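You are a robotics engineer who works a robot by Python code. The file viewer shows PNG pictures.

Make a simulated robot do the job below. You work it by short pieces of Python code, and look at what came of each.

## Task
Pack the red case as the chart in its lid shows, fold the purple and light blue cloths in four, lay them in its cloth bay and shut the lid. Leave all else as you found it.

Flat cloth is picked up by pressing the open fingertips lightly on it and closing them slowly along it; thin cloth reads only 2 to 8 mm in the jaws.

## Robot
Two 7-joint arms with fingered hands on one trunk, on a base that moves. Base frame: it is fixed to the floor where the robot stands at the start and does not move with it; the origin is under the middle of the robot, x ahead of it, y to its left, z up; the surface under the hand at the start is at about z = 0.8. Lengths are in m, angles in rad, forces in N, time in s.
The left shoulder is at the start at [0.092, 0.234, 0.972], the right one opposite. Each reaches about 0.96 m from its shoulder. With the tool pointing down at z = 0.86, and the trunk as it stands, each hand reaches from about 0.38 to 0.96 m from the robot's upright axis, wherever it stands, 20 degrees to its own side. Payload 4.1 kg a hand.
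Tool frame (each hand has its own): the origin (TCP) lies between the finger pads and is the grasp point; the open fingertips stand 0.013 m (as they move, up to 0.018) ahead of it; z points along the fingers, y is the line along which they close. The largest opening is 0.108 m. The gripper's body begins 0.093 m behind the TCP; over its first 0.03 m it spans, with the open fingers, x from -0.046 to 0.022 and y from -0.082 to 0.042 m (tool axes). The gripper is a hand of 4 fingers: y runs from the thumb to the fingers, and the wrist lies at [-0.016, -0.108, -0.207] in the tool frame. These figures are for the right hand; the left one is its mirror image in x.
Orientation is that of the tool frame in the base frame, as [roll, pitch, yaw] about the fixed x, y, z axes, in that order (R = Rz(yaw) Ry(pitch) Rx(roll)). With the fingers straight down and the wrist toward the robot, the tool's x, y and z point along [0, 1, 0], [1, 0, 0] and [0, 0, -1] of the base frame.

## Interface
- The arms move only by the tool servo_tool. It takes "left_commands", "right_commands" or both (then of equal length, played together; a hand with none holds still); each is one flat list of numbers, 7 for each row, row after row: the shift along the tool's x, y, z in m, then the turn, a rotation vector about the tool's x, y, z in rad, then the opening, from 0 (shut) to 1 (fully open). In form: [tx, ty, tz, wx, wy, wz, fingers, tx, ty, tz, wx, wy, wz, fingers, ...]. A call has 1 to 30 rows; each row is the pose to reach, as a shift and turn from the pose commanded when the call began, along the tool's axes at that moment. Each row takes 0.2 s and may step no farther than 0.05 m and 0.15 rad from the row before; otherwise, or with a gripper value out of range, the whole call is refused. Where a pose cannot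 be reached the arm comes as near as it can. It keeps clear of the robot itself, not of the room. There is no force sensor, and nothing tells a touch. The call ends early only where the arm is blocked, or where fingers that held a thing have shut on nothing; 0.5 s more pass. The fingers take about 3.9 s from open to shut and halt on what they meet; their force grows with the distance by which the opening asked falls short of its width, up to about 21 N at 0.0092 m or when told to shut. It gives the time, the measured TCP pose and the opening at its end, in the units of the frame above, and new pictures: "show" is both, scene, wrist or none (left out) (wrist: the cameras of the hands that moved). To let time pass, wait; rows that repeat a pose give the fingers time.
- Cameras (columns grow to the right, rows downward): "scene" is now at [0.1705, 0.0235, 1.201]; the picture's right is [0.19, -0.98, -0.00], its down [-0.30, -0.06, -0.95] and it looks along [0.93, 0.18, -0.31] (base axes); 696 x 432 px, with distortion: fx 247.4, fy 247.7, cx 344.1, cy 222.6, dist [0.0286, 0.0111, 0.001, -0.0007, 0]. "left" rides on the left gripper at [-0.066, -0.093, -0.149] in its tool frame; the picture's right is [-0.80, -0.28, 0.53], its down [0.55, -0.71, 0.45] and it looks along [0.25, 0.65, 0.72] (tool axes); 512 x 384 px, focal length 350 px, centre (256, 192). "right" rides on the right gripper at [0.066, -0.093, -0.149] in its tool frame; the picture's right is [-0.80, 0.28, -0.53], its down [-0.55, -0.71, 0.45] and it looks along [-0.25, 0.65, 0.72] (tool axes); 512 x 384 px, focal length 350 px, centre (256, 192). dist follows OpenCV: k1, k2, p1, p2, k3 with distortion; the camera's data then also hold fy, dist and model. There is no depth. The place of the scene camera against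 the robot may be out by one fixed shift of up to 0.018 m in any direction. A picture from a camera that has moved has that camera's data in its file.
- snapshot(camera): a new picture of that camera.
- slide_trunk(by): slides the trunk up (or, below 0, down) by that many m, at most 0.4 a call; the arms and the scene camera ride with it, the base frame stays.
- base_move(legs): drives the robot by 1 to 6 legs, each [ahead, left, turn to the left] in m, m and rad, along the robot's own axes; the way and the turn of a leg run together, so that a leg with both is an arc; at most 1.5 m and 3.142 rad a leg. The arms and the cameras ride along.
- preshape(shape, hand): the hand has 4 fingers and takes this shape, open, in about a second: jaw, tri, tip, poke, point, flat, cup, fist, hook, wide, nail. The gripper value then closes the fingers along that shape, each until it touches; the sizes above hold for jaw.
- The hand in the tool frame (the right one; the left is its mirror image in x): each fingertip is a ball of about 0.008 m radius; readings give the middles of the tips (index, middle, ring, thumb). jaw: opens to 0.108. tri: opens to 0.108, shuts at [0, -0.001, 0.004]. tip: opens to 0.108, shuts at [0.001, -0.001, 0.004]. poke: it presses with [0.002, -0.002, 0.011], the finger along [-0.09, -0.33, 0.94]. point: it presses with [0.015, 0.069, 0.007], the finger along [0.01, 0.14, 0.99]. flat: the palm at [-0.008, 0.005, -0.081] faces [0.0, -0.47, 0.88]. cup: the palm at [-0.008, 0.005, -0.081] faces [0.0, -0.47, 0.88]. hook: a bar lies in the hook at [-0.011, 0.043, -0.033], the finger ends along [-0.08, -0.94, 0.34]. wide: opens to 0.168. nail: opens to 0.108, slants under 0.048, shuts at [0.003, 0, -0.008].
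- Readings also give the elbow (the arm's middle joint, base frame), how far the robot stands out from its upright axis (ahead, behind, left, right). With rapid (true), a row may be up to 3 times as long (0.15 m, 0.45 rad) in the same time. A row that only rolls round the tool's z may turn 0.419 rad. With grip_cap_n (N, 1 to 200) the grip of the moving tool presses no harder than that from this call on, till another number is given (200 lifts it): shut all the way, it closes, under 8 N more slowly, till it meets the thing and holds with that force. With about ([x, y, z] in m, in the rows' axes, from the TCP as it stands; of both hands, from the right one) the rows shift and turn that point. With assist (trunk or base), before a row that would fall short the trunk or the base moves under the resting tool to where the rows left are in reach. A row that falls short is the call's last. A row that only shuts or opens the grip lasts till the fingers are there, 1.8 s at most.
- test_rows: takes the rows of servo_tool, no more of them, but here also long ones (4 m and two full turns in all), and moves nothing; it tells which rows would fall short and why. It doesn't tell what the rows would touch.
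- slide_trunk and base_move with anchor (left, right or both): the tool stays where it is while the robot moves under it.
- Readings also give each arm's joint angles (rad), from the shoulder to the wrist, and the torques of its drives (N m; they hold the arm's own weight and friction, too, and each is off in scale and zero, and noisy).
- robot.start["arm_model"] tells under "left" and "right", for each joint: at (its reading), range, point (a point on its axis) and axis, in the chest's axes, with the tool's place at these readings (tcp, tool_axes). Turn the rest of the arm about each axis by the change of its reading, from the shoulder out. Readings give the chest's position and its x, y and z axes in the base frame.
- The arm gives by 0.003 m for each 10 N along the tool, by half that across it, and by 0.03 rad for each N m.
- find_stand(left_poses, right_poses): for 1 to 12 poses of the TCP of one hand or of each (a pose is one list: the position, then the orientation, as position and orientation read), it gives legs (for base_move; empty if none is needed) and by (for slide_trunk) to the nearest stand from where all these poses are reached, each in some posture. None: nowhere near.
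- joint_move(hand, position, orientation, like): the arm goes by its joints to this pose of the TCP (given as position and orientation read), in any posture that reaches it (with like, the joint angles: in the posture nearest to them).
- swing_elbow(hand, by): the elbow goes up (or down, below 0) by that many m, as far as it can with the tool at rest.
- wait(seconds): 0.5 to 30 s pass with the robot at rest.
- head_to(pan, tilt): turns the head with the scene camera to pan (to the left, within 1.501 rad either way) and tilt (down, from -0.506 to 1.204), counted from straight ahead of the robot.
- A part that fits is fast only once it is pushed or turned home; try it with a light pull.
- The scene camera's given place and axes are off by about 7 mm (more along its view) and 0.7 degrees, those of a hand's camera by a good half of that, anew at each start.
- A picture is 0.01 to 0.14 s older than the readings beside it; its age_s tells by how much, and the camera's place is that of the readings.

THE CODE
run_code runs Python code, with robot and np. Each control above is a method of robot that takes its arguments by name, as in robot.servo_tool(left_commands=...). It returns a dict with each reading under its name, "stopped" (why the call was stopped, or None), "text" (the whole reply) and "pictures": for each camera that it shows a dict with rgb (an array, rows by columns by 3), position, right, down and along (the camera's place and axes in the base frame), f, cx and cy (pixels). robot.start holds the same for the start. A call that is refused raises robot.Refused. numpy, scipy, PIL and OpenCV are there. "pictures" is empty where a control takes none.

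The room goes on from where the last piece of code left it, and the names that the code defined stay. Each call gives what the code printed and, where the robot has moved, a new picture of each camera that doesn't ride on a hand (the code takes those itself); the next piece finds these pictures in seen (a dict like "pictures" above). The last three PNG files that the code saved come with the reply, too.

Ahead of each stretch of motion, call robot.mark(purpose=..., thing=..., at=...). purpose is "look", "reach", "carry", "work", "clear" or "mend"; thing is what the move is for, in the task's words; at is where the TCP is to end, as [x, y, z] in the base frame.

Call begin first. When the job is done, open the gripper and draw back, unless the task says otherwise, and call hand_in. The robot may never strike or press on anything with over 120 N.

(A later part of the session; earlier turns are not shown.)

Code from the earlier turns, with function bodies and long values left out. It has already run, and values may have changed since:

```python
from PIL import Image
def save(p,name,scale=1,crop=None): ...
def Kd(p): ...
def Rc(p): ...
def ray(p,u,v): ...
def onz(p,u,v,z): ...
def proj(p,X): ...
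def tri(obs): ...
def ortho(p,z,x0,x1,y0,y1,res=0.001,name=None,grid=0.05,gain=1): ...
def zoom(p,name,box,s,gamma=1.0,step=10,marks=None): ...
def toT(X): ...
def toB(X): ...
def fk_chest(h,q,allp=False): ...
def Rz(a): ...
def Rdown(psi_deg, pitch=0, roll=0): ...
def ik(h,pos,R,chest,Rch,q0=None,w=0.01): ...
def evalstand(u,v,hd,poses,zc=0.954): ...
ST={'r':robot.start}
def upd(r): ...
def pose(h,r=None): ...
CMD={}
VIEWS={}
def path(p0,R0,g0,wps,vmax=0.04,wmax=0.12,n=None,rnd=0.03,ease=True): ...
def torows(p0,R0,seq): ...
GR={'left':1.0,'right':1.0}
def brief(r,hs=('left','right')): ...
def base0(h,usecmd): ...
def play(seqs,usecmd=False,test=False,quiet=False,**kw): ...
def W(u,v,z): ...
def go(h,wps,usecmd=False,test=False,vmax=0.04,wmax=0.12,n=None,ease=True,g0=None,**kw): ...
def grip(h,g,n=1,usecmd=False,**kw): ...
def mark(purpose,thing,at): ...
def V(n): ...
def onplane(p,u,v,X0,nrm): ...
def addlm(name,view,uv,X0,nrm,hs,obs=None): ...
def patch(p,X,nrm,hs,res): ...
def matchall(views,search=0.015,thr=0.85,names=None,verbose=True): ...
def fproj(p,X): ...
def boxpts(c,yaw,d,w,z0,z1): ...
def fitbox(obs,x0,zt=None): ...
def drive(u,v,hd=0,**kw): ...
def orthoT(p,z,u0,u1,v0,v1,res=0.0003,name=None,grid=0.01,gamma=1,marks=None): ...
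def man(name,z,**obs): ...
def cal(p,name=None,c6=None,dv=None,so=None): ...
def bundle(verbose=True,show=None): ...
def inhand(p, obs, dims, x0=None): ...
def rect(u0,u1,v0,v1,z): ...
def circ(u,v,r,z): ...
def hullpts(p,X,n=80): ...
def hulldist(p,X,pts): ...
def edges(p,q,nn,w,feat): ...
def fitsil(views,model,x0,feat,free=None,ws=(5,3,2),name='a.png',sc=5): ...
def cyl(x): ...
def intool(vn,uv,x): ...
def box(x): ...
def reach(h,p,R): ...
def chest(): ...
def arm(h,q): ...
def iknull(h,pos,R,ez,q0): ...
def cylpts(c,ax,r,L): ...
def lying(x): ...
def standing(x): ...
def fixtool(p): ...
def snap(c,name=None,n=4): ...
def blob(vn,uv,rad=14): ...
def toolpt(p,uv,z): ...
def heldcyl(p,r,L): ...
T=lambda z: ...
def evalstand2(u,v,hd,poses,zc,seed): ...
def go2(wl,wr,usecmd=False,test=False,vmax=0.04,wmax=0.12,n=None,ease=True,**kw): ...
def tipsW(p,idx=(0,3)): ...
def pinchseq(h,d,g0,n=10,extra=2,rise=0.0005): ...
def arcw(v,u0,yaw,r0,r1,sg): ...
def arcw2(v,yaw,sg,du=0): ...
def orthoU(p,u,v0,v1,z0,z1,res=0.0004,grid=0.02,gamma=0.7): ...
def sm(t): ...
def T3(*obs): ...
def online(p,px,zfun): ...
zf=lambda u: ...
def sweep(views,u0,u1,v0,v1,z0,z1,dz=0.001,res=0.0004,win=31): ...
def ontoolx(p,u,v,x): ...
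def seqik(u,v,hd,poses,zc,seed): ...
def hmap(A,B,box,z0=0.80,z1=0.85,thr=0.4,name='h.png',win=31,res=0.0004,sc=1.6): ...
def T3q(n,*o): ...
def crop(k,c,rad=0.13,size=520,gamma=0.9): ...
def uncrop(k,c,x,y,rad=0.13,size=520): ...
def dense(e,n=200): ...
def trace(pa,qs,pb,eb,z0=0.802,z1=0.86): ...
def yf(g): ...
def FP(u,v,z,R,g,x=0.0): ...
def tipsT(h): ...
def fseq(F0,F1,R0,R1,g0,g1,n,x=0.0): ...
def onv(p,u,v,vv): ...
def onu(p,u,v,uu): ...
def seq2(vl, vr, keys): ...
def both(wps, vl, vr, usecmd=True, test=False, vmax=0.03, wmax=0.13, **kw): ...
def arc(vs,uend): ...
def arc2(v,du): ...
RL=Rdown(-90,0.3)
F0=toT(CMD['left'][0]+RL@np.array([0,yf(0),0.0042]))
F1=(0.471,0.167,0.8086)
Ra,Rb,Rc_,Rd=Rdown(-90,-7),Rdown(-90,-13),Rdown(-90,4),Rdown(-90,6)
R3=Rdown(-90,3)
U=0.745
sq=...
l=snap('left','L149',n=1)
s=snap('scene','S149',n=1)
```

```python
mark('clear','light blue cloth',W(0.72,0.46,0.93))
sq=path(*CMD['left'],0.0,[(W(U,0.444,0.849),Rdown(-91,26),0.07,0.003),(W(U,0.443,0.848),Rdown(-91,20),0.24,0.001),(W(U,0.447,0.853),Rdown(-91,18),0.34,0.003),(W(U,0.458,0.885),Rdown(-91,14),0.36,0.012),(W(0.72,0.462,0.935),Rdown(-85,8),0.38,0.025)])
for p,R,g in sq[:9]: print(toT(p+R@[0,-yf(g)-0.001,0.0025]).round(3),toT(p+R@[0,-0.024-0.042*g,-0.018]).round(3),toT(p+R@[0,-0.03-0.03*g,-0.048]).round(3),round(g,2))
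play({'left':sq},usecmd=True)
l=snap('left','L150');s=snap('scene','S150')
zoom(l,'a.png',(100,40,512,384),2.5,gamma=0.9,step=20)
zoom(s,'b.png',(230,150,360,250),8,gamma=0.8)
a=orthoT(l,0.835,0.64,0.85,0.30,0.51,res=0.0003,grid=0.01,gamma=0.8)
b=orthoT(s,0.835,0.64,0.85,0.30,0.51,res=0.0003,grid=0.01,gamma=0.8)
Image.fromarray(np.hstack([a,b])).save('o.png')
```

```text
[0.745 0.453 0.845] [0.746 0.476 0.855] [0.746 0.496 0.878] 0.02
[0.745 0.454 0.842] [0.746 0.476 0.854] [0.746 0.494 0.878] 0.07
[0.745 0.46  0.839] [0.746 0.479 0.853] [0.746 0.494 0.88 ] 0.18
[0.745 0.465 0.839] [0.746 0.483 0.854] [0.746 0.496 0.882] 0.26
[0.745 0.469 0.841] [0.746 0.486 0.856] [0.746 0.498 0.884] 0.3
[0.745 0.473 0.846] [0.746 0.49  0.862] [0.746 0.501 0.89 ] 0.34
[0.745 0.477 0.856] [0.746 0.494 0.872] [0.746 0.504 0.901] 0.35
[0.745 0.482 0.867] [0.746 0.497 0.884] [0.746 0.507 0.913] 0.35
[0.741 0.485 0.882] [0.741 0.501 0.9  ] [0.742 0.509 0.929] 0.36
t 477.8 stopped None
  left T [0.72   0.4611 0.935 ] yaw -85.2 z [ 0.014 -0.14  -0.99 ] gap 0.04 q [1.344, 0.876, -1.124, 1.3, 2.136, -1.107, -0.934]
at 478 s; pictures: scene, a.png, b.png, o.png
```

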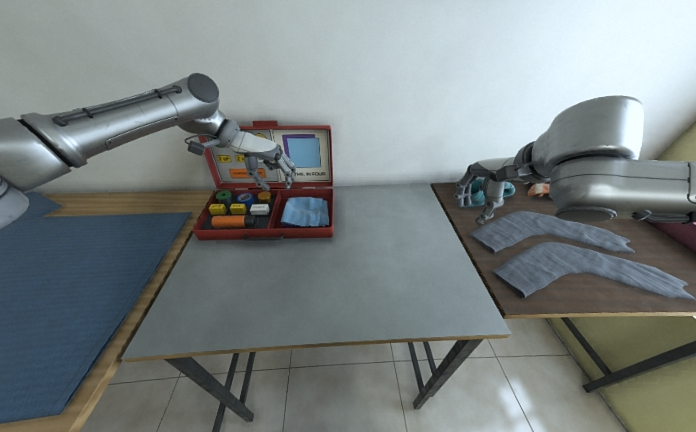

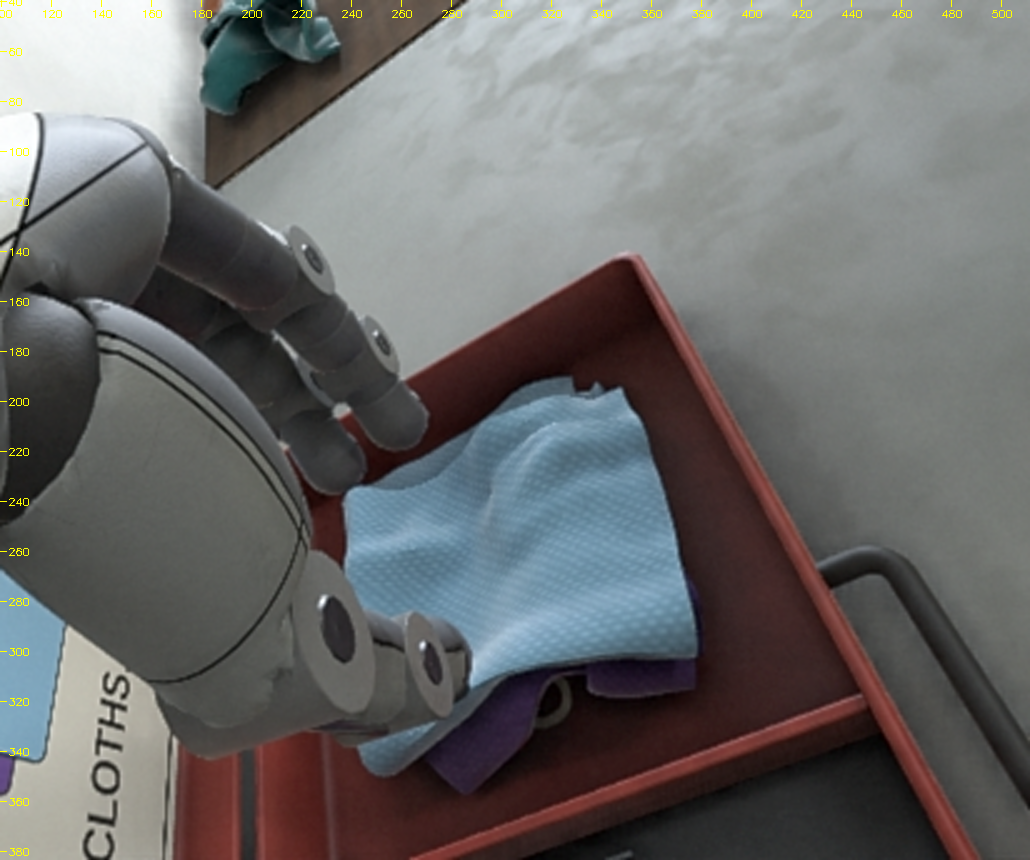

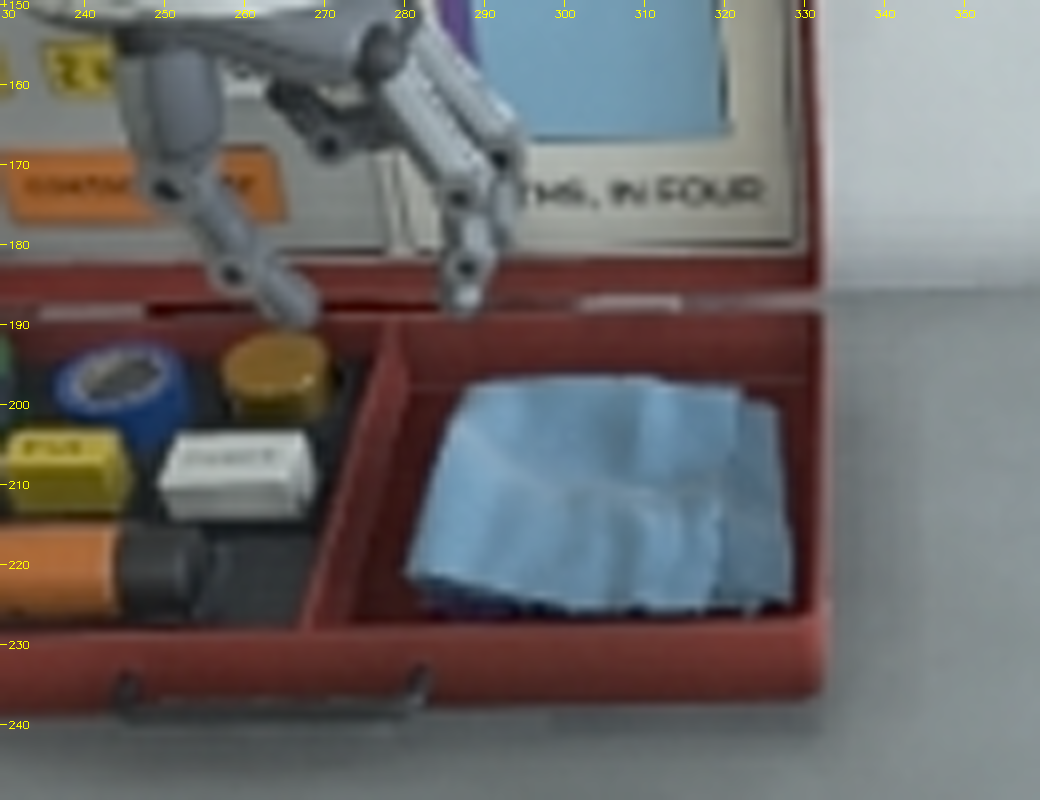

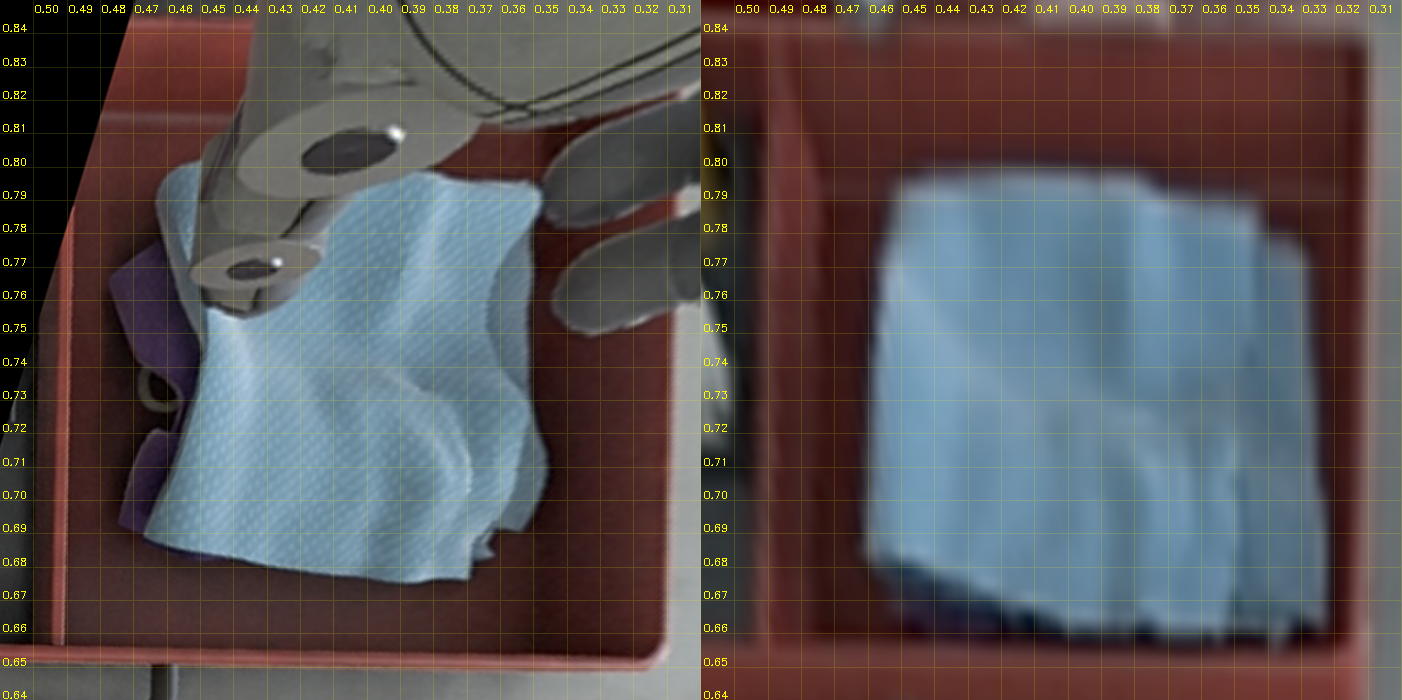

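```python
print('wall',[toT(onz(s,u,v,0.8016)).round(3) for u,v in [(380,184.3),(345,185.8),(420,183)]])
c=W(0.875,0.503,1.03)
ks=[]
for k,p in VIEWS.items():
    d=(c-p['position'])@p['along']
    if d>0.05:
        uv=proj(p,np.array([c]))[0];h,w=p['rgb'].shape[:2]
        if 15<uv[0]<w-15 and 15<uv[1]<h-15: ks.append((round(d/p['f']*1000,2),k,toT(p['position']).round(2)))
ks.sort(key=lambda x:x[0]);print(ks[:14])
sel=[k for _,k,_ in ks[:4]]+['S150','L143']
Image.fromarray(np.vstack([np.hstack([crop(k,c,0.12,500,0.7) for k in sel[:3]]),np.hstack([crop(k,c,0.12,500,0.7) for k in sel[3:]])])).save('a.png')
```

```text
wall [array([0.904, 0.136, 0.802]), array([0.9  , 0.264, 0.802]), array([ 0.905, -0.011,  0.802])]
[(np.float64(0.79), 'L38', array([0.54, 0.46, 1.05])), (np.float64(1.2), 'L81', array([0.43, 0.63, 1.29])), (np.float64(1.2), 'L82', array([0.43, 0.63, 1.29])), (np.float64(1.44), 'L110', array([0.24, 0.44, 1.02])), (np.float64(1.47), 'R88', array([0.32, 0.42, 1.  ])), (np.float64(1.5), 'R87', array([0.31, 0.42, 1.01])), (np.float64(1.54), 'R86', array([0.3 , 0.42, 1.02])), (np.float64(1.56), 'L111', array([0.21, 0.44, 0.92])), (np.float64(1.56), 'L112', array([0.21, 0.44, 0.92])), (np.float64(1.61), 'R85', array([0.26, 0.43, 1.03])), (np.float64(1.69), 'L143', array([0.29, 0.22, 0.91])), (np.float64(1.7), 'L142', array([0.28, 0.22, 0.91])), (np.float64(1.87), 'L135', array([0.2 , 0.16, 0.9 ])), (np.float64(1.87), 'L136', array([0.2 , 0.16, 0.9 ]))]
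at 478 s; pictures: a.png
```

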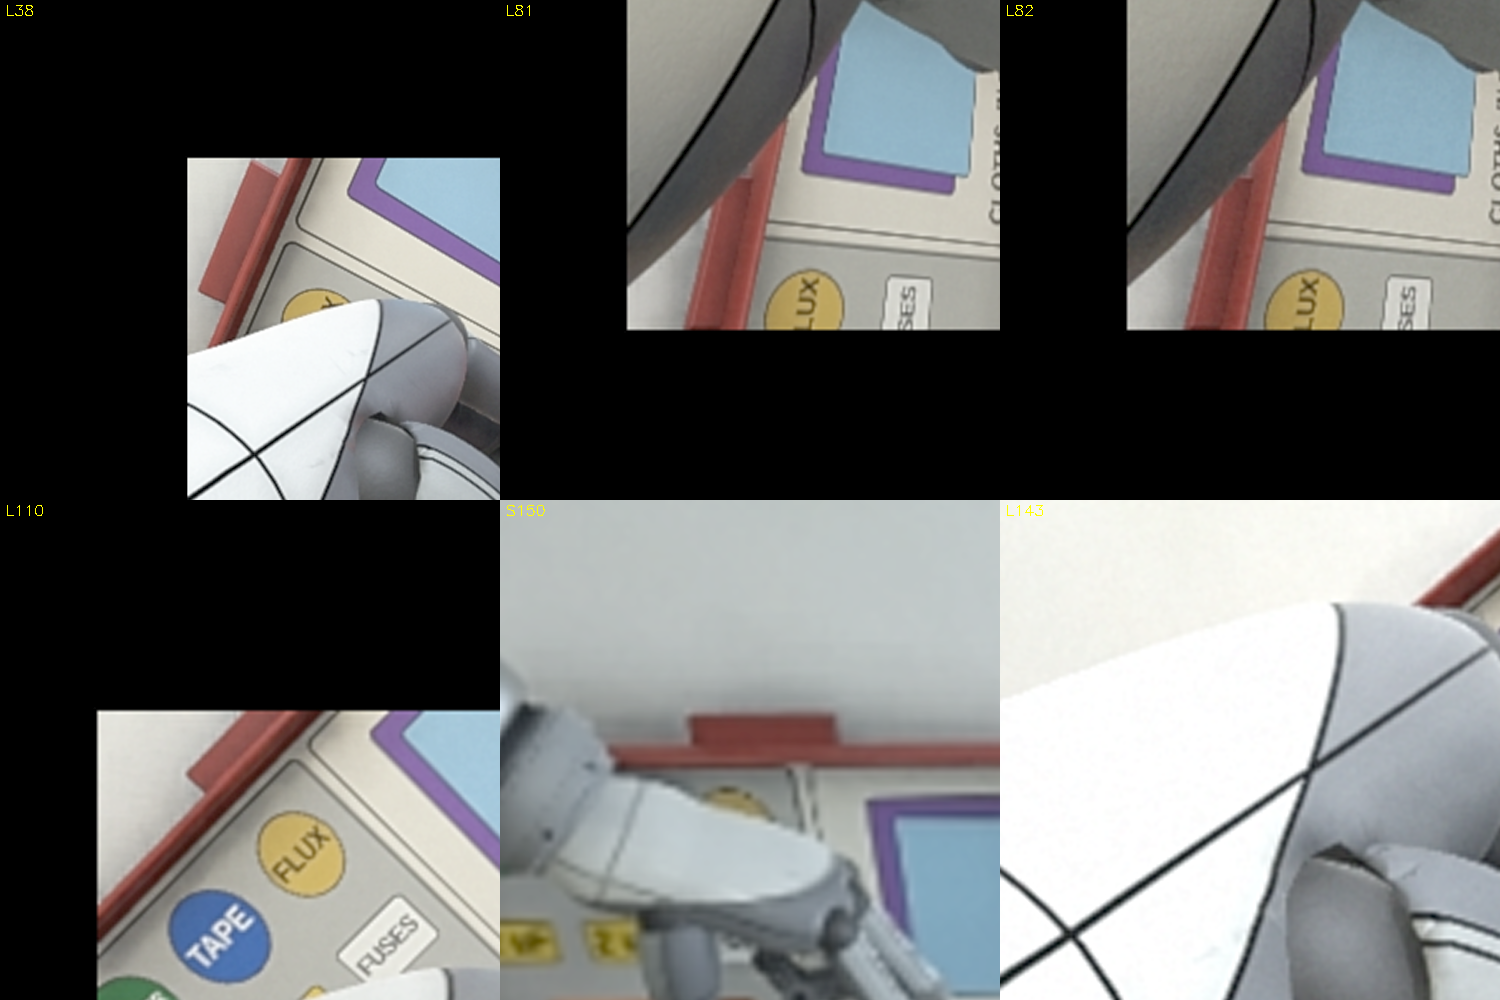

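```python
uc=lambda k,x,y:uncrop(k,c,x,y,0.12,500)
T3q('tab right top',uc('L38',253,162),uc('S150',335,215))
T3q('tab left top',uc('L38',199,292),uc('S150',190,215),uc('L110',188,275))
T3q('tab right base',uc('L38',280,177),uc('S150',337,245),uc('L81',251,178))
for k,q in [('L144',(200,42)),('L144',(235,7)),('R144',(300,42)),('R141',(330,35)),('L141',(170,47))]: print(k,toT(onz(V(k),*q,0.8016)).round(3))
zoom(V('S144'),'a.png',(150,255,450,380),4,gamma=0.6,step=20)
zoom(V('S150'),'b.png',(180,100,480,250),4,gamma=0.9,step=20)
save(V('L134'),'c.png') if False else zoom(V('L134'),'c.png',(0,0,512,384),2,gamma=0.7,step=40)
```

```text
tab right top [0.8915 0.465  1.0405] [[1.7, -1.0], [-0.5, -0.3]]
tab left top [0.8914 0.5337 1.0408] [[1.6, -1.1], [-0.7, -0.2], [0.2, -0.3]]
tab right base [0.8875 0.4653 1.0287] [[1.6, -0.3], [-0.4, -0.6], [0.7, -0.0]]
L144 [0.905 0.212 0.802]
L144 [0.907 0.131 0.802]
R144 [0.895 0.051 0.802]
R141 [0.904 0.035 0.802]
L141 [0.89  0.286 0.802]
at 478 s; pictures: a.png, b.png, c.png
```

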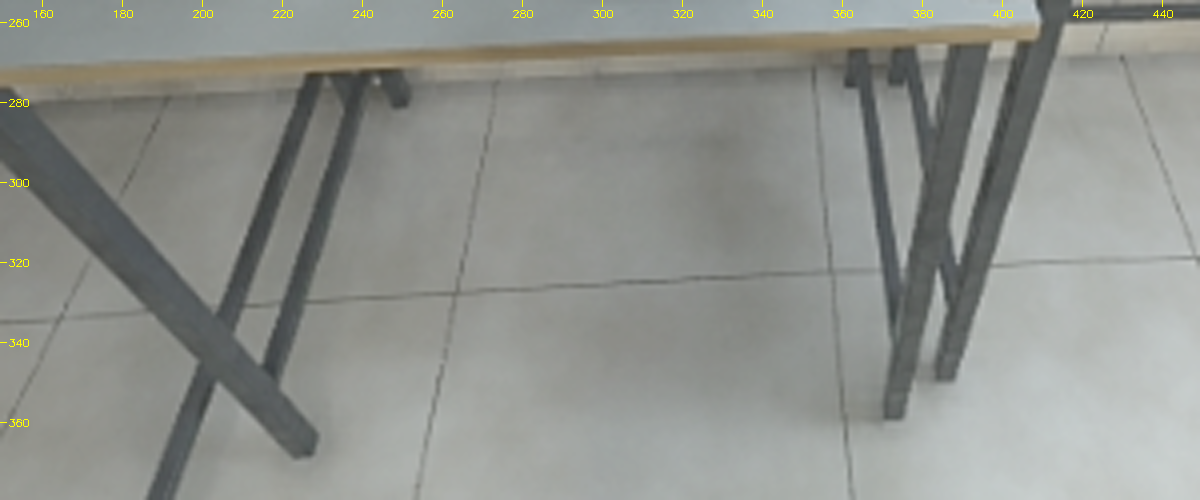

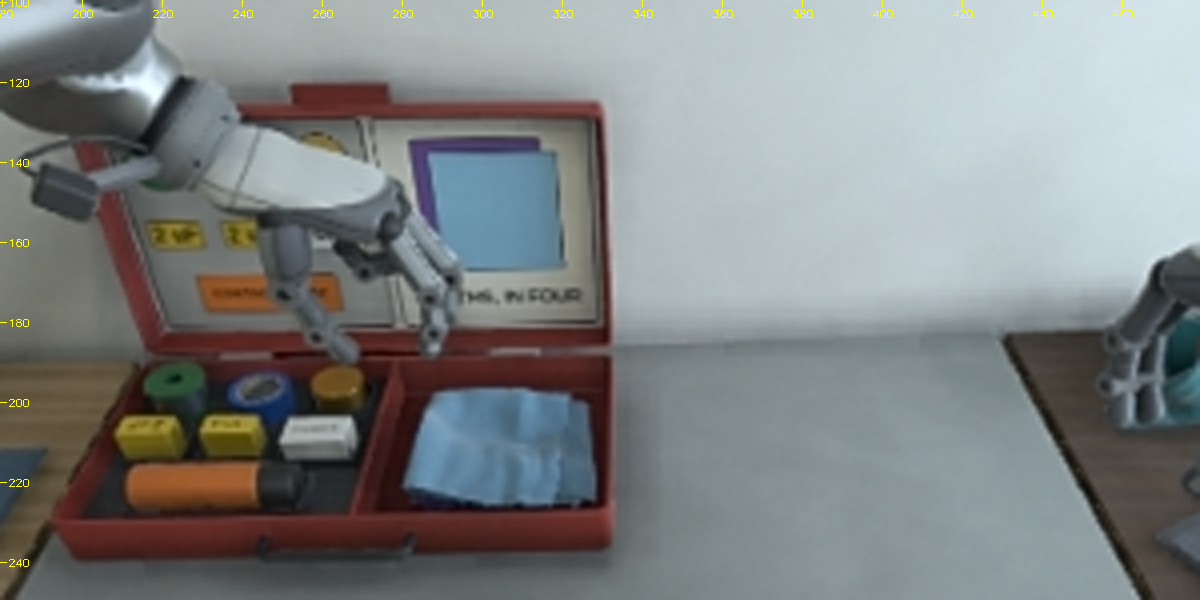

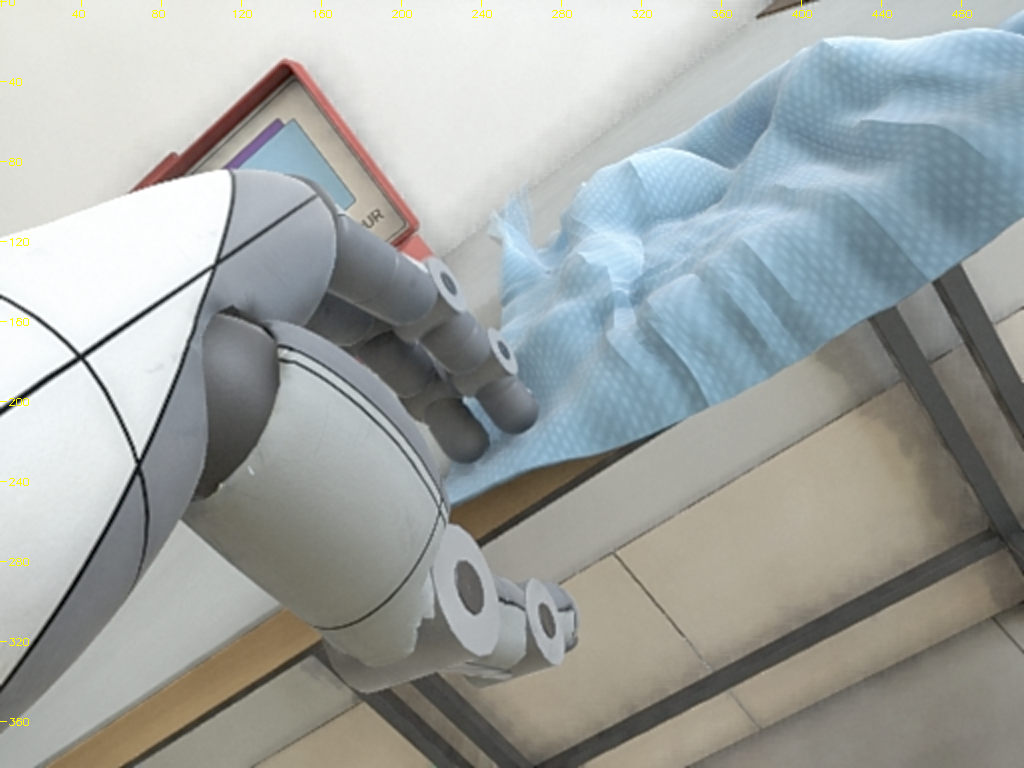

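```python
S4=V('S144');L4=V('L134')
print('S foot',[toT(onz(S4,u,v,0)).round(3) for u,v in [(300,273.2),(200,278),(420,268.5)]])
print('L foot',[toT(onz(L4,u,v,0)).round(3) for u,v in [(307,276),(400,216),(440,191)]])
zoom(V('S144'),'a.png',(380,230,560,300),7,gamma=0.7,step=10)
zoom(V('R134'),'b.png',(0,100,260,384),3.4,gamma=0.6,step=20)
zoom(V('S150'),'c.png',(540,0,696,300),3.2,gamma=0.9,step=20)
```

```text
S foot [array([0.909, 0.384, 0.   ]), array([0.903, 1.   , 0.   ]), array([ 0.915, -0.391, -0.   ])]
L foot [array([1.467, 0.566, 0.   ]), array([1.501, 0.094, 0.   ]), array([ 1.509, -0.091,  0.   ])]
at 478 s; pictures: a.png, b.png, c.png
```

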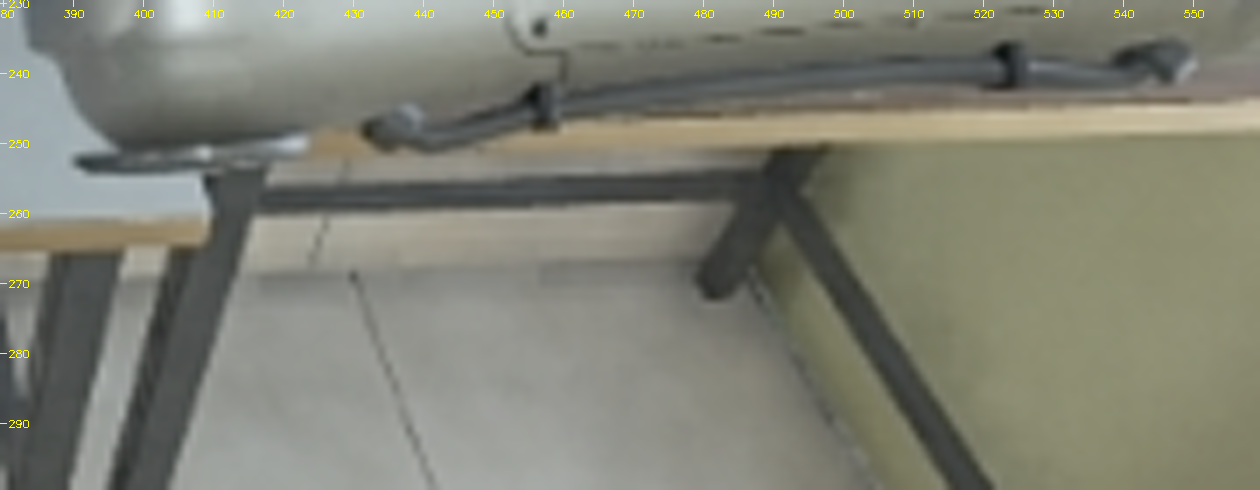

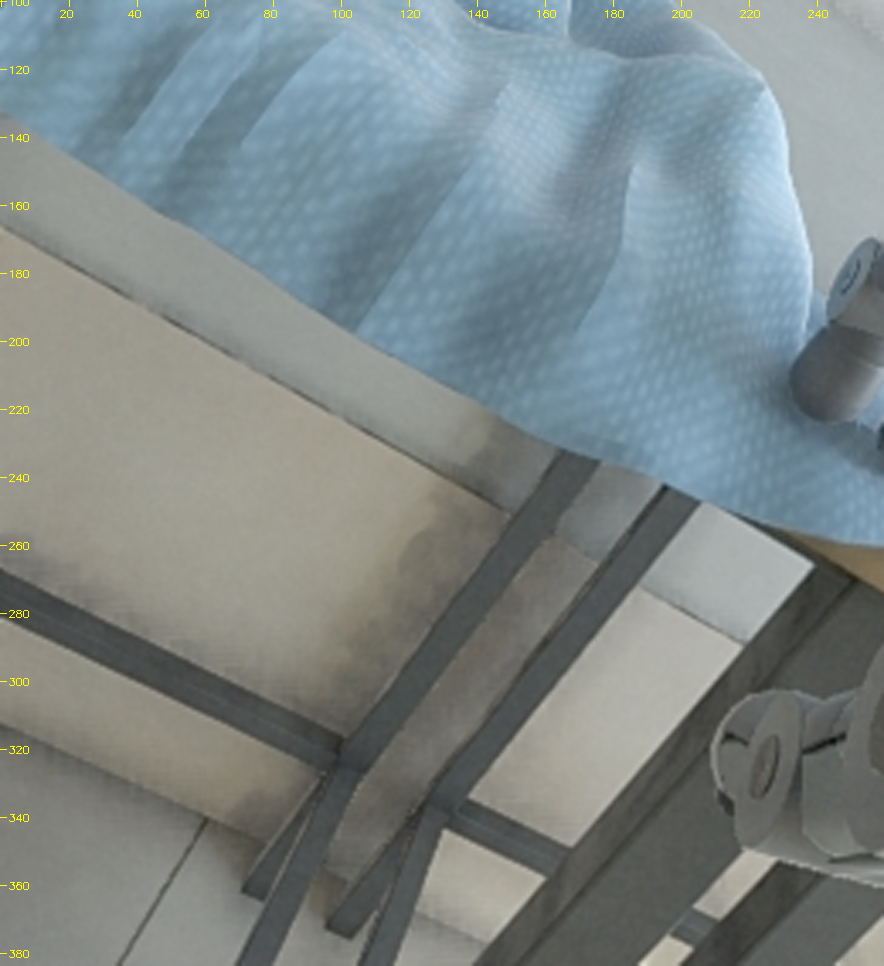

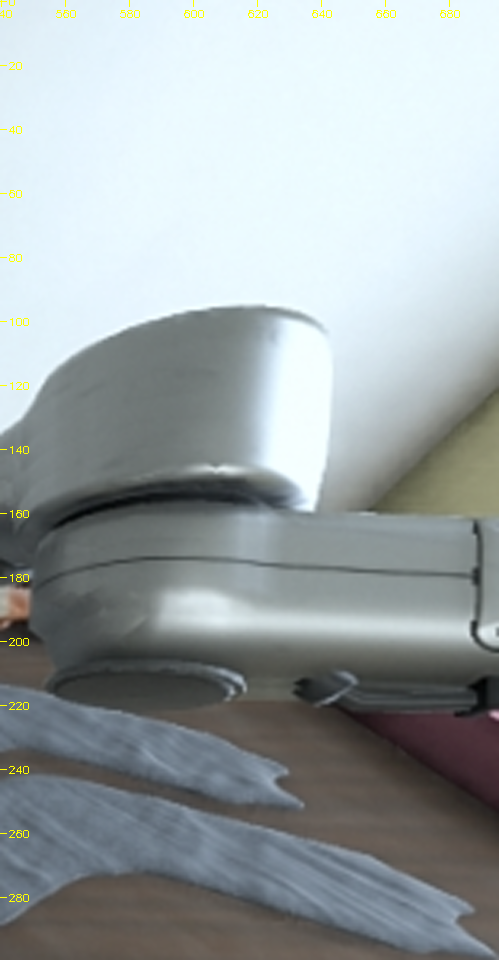

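```python
print('R foot',[toT(onz(V('R134'),u,v,0)).round(3) for u,v in [(60,340),(5,313)]])
Rh=Rdown(-1,25);g=0.38
wl=[(W(0.735,0.475,1.0),Rdown(-55,12),g),(W(0.775,0.495,1.052),Rdown(-15,22),g),(FP(0.862,0.4995,1.068,Rh,g),Rh,g,0.025)]
t=go('left',wl,usecmd=True,test=True,wmax=0.14)
if 'every row is in reach' in t['text']:
    mark('reach','lid of the red case',wl[-1][0])
    go('left',wl,usecmd=True,wmax=0.14)
    l=snap('left','L151');s=snap('scene','S151')
    zoom(l,'a.png',(100,40,512,384),2.5,gamma=0.8,step=20)
    zoom(s,'b.png',(180,60,360,250),5.5,gamma=0.8)
    print(tipsT('left'))
```

```text
R foot [array([0.916, 0.051, 0.   ]), array([0.919, 0.204, 0.   ])]
13 rows: every row is in reach
left fingertips at the last pose, as now bent (base frame): [[0.987, 0.083, 1.068], [0.995, 0.1, 1.068], [0.949, 0.142, 1.111], [0.945, 0.116, 1.045]]
t 481.0 stopped None
  left T [0.8339 0.4989 1.0597] yaw -1.0 z [ 0.425 -0.011 -0.905] gap 0.0403 q [1.449, 0.958, -1.37, 1.627, 0.593, -0.955, 1.363]
[[0.8609 0.4886 1.067 ]
 [0.8612 0.5079 1.0679]
 [0.8022 0.5268 1.1103]
 [0.8099 0.5009 1.0445]]
at 481 s; pictures: scene, a.png, b.png
```

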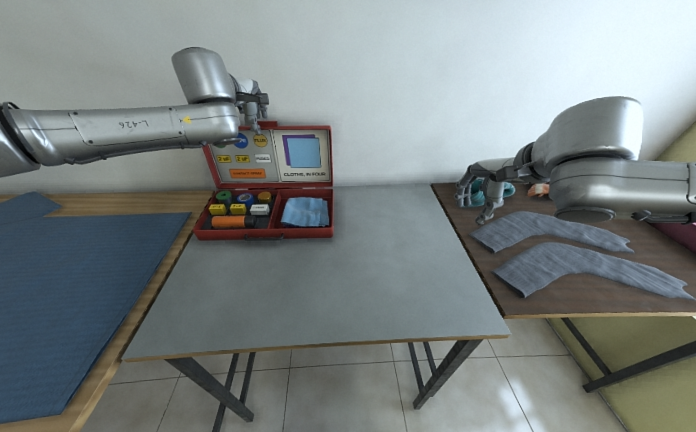

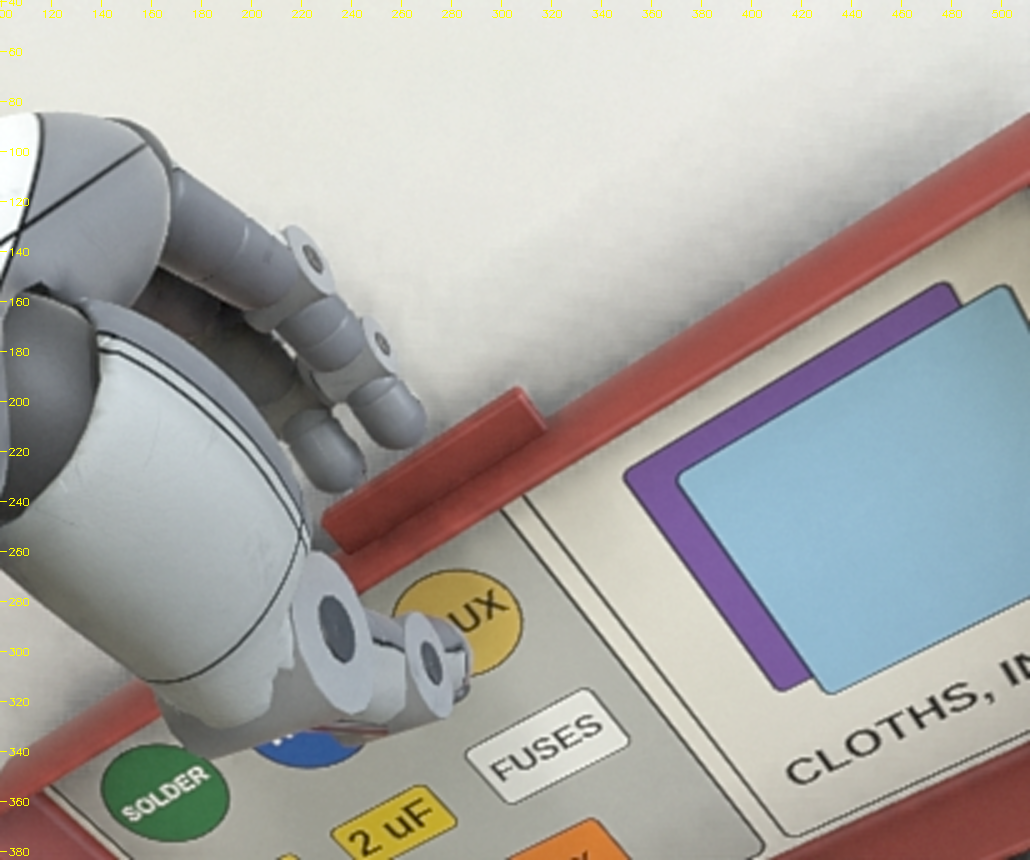

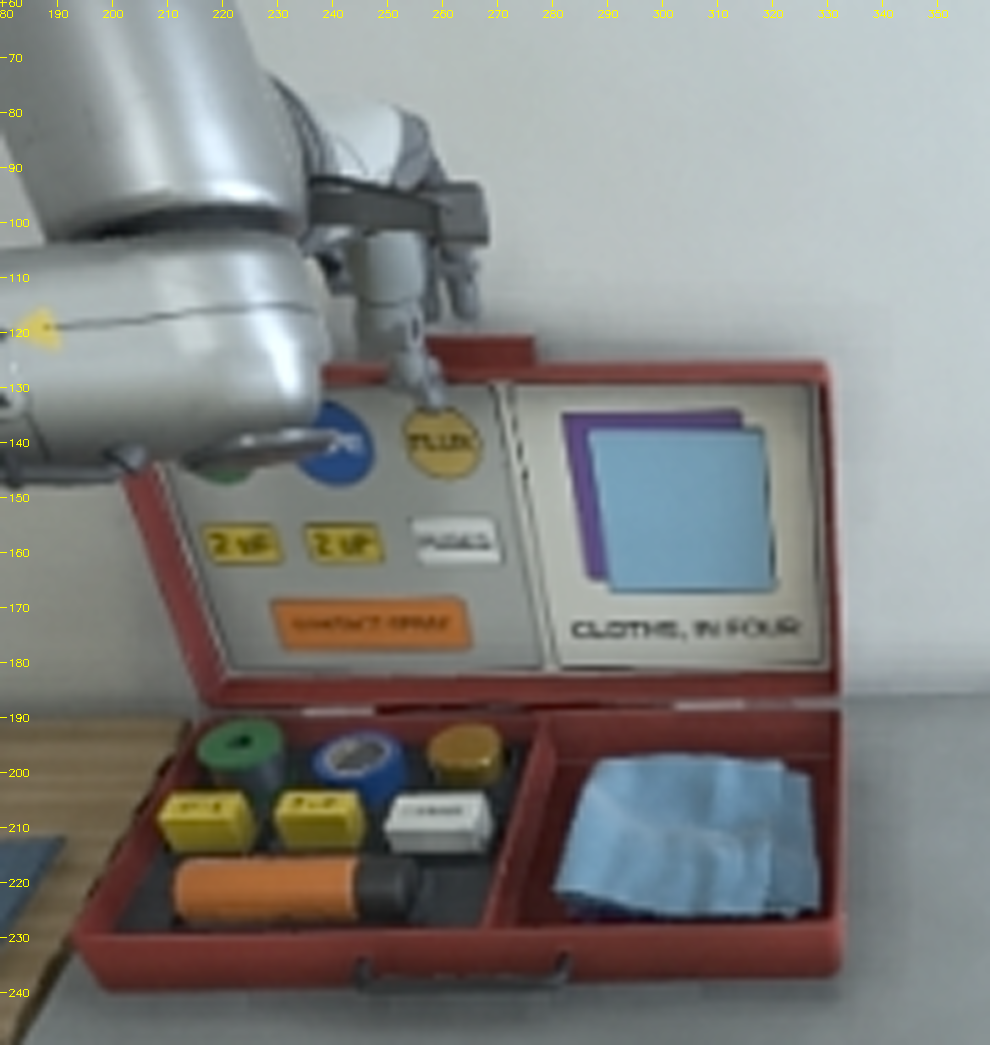

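```python
X1=T3q('tab right top',uc('L38',253,162),(l,306.5,195.5))
X2=T3q('tab left top',uc('L38',199,292),uc('L110',188,275),(l,228.5,246))
X3=T3q('tab right base',uc('L38',280,177),uc('L81',251,178),(l,317.5,212))
H=np.array([0.841,0.841])
def lid(al,r,n):
    a=np.radians(al);return H+r*np.array([-np.cos(a),np.sin(a)])+n*np.array([np.sin(a),np.cos(a)])
def L3(al,r,n,v): q=lid(al,r,n);return W(q[0],v,q[1])
prof=[(0.192,0),(0.192,0.022),(0.2045,0.022),(0.2045,0.026),(0.192,0.026)]
zoom(l,'a.png',(210,170,400,290),5.5,gamma=0.7,step=10,marks=[np.array([L3(97.5,r_,n_,0.465) for r_,n_ in prof]),np.array([L3(97.5,0.192,0,v) for v in (0.40,0.55)]),np.array([L3(97.5,0.192,0.026,v) for v in (0.40,0.465)])])
```

```text
tab right top [0.89   0.4661 1.0412] [[0.2, -0.2], [-0.3, 0.1]]
tab left top [0.8922 0.5345 1.041 ] [[1.0, -0.5], [-0.3, -0.0], [-0.7, 0.2]]
tab right base [0.8851 0.4661 1.0297] [[-0.1, -0.0], [0.9, -0.0], [-0.8, -1.2]]
at 481 s; pictures: a.png
```

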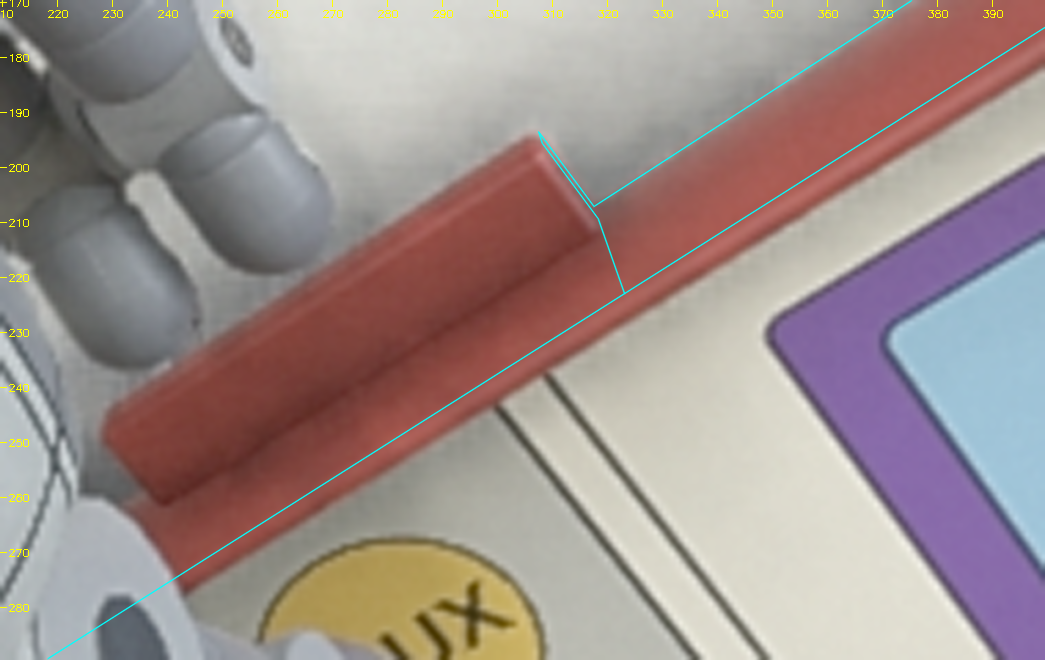

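```python
KA=np.array([97.5,88,75,60,45,30,18,10]);KR=[0.2055,0.200,0.190,0.181,0.174,0.167,0.163,0.162];KP=[25,27,30,35,41,47,52,54];KG=[0.38,0.34,0.31,0.30,0.30,0.31,0.33,0.34]
def lidpose(al,n=0.0345,dr=0):
    f=lambda K:np.interp(-al,-KA,K)
    R=Rdown(-1.4,f(KP));g=float(f(KG));q=lid(al,f(KR)+dr,n)
    return (FP(q[0],0.4995+0.024*(0.85-q[0])*0,q[1],R,g),R,g)
p1,R1_,g1=lidpose(97.5,0.0365)
app=path(*CMD['left'],GR['left'],[(FP(0.898,0.4995,1.06,R1_,g1),R1_,g1,0.016),(FP(0.9035,0.4995,1.051,R1_,g1),R1_,g1,0.008),(p1,R1_,g1,0.006)])
sw=[lidpose(a) for a in (96.5,94,90.5,86.5,82,77.5,73.5,71)]
t=play({'left':app+sw+[lidpose(a) for a in np.arange(66,9,-5)]},usecmd=True,test=True)
if 'every row is in reach' in t['text']:
    mark('reach','lid of the red case',p1)
    play({'left':app},usecmd=True);print(tipsT('left'),ST['r']['left_joint torques'])
    mark('work','lid of the red case',sw[-1][0])
    play({'left':sw},usecmd=True);print(tipsT('left'),ST['r']['left_joint torques'])
    l=snap('left','L152');s=snap('scene','S152')
    zoom(l,'a.png',(100,40,512,384),2.5,gamma=0.8,step=20,marks=[np.array([L3(71,r_,n_,0.465) for r_,n_ in prof]),np.array([L3(71,0.192,0,v) for v in (0.36,0.55)])])
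    zoom(s,'b.png',(180,60,360,250),5.5,gamma=0.8)
```

```text
27 rows: every row is in reach
left fingertips at the last pose, as now bent (base frame): [[0.83, 0.155, 0.907], [0.839, 0.172, 0.907], [0.781, 0.221, 0.916], [0.805, 0.181, 0.862]]
t 482.8 stopped None
  left T [0.873  0.4986 1.0381] yaw -1.5 z [ 0.444 -0.012 -0.896] gap 0.0406 q [1.414, 0.862, -1.367, 1.436, 0.559, -0.85, 1.318]
[[0.8997 0.4881 1.0459]
 [0.8969 0.5066 1.0457]
 [0.8404 0.5265 1.0881]
 [0.8492 0.5008 1.0224]] [21.85, 6.75, 8.77, -1.49, -0.47, 0.15, 0.11]
time_s: 484.9
left_position: [0.9252, 0.1225, 1.021]
left_orientation: [2.599, -0.003, 1.114]
left_finger_gap: 0.0313
left_shape: tri
left_fingertips: [[-0.0103, 0.0237, 0.005], [0.0092, 0.0237, 0.0054], [0.0271, -0.0076, -0.0596], [0.002, -0.025, 0.0025]]
left_joint angles: [1.292, 1.018, -1.339, 1.822, 0.293, -1.018, 1.536]
left_joint torques: [24.22, 8.44, 12.54, 1.54, -1.41, -0.13, 0.04]
left_elbow: [0.672, 0.558, 1.141]
right_position: [0.5134, -0.2257, 0.9649]
right_orientation: [3.131, 0.002, 1.265]
right_finger_gap: 0.044
right_shape: tri
right_fingertips: [[0.0096, 0.0291, 0.0038], [-0.0105, 0.03, 0.0037], [-0.0273, -0.0086, -0.0605], [-0.0027, -0.0295, 0.0031]]
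right_joint angles: [1.105, 1.525, -1.147, 2.367, 0.974, -1.079, 1.18]
right_joint torques: [15.32, 8.04, 8.54, -1.57, -1.41, 0.37, 0.09]
right_elbow: [0.086, -0.343, 1.192]
left joints allow a turn about the tool's z of: [6.283, -1.92]
trunk travel left (down, up): [-0.64, 0.3]
robot x, y, heading: [0.1172, 0.2914, -0.433]
stands out: [0.84, 0.29, 0.55, 0.66]
chest position: [0.1223, 0.2866, 1.1328]
chest axes: [[0.9082, -0.4185, -0.0039], [0.4185, 0.9082, 0.0006], [0.0033, -0.0022, 1.0]]
head pan, tilt: [-0.049, 0.749]
stopped in row 8 (left hand): the held thing left the tool; the commanded pose is now the measured one
t 484.9 stopped stopped in row 8 (left hand): the held thing left the tool; the commanded pose is now the measured one
  left T [0.7885 0.4993 1.021 ] yaw -1.5 z [ 0.516 -0.01  -0.856] gap 0.0313 q [1.292, 1.018, -1.339, 1.822, 0.293, -1.018, 1.536]
[[0.8111 0.4884 1.0289]
 [0.8118 0.5079 1.0286]
 [0.7519 0.5271 1.0682]
 [0.7684 0.5018 1.006 ]] [24.22, 8.44, 12.54, 1.54, -1.41, -0.13, 0.04]
at 485 s; pictures: scene, a.png, b.png
```

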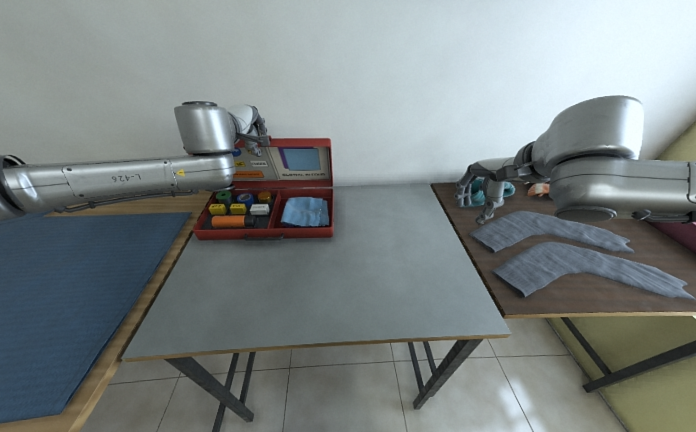

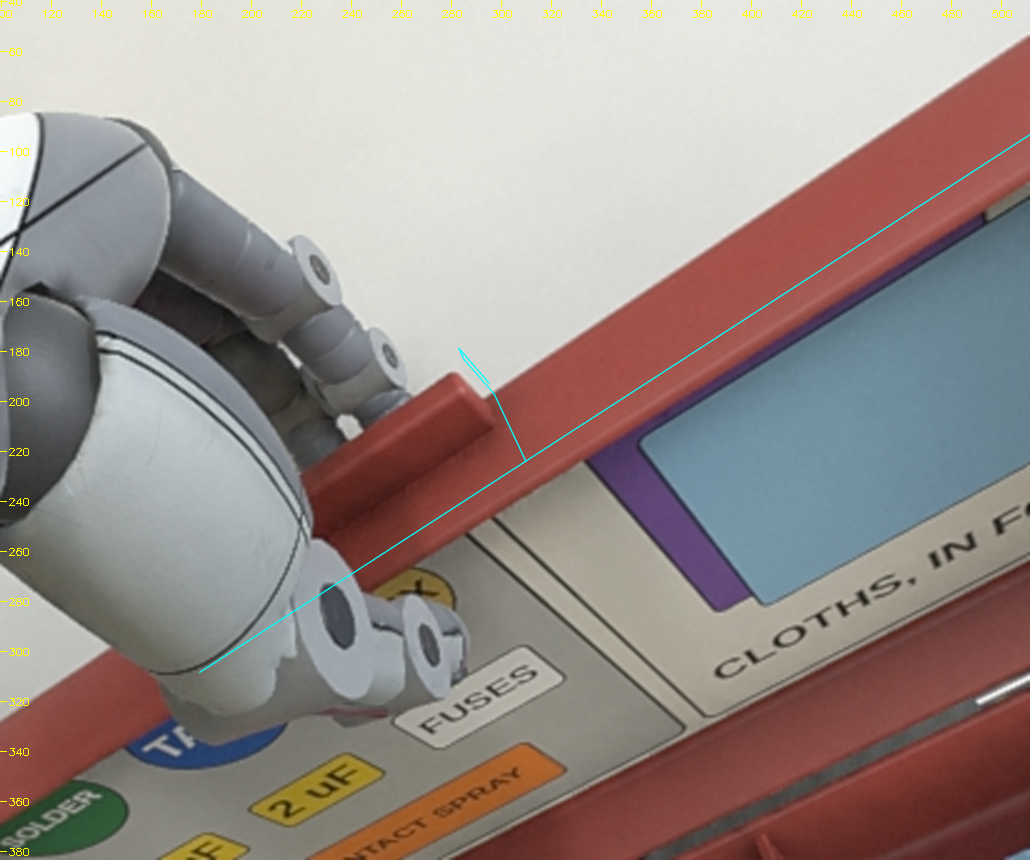

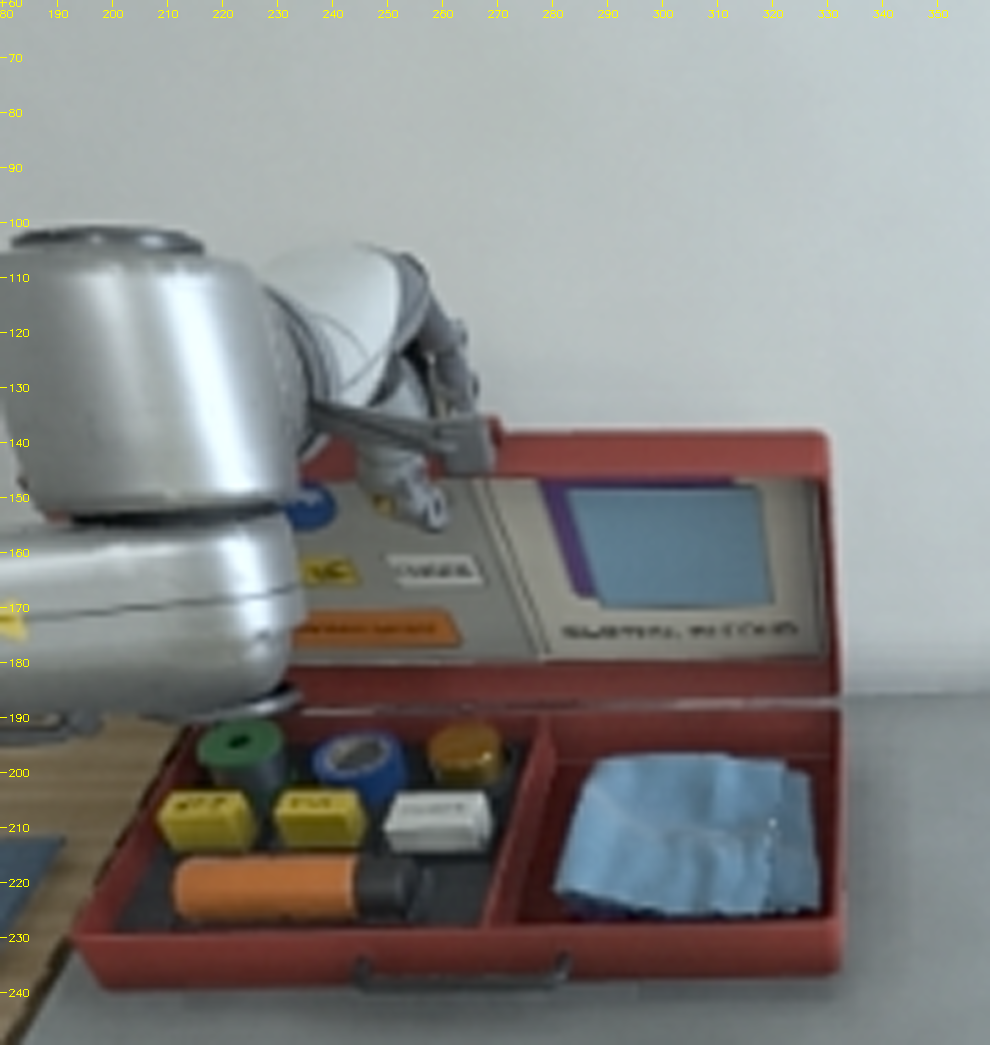

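```python
KG=[0.38,0.34,0.31,0.31,0.31,0.31,0.34,0.34]
sw=[lidpose(a) for a in (68.5,64,58.5,52.5,46.5,40.5,34.5,28.5,23,18,14,11.5,10)]
mark('work','lid of the red case',sw[-1][0])
play({'left':sw});print(tipsT('left'),ST['r']['left_joint torques'])
l=snap('left','L153');s=snap('scene','S153')
zoom(l,'a.png',(100,40,512,384),2.5,gamma=0.8,step=20)
zoom(s,'b.png',(180,150,360,290),5.5,gamma=0.8)
```

```text
t 488.0 stopped None
  left T [0.6692 0.5    0.8835] yaw -1.2 z [ 0.811 -0.021 -0.585] gap 0.0372 q [0.805, 0.977, -1.398, 1.927, -0.731, -1.218, 1.988]
[[0.6872 0.4892 0.9025]
 [0.6887 0.5085 0.9016]
 [0.6171 0.5284 0.9122]
 [0.6553 0.5025 0.8601]] [19.63, 9.75, 10.79, 5.7, -1.23, -0.69, 0.07]
at 488 s; pictures: scene, a.png, b.png
```

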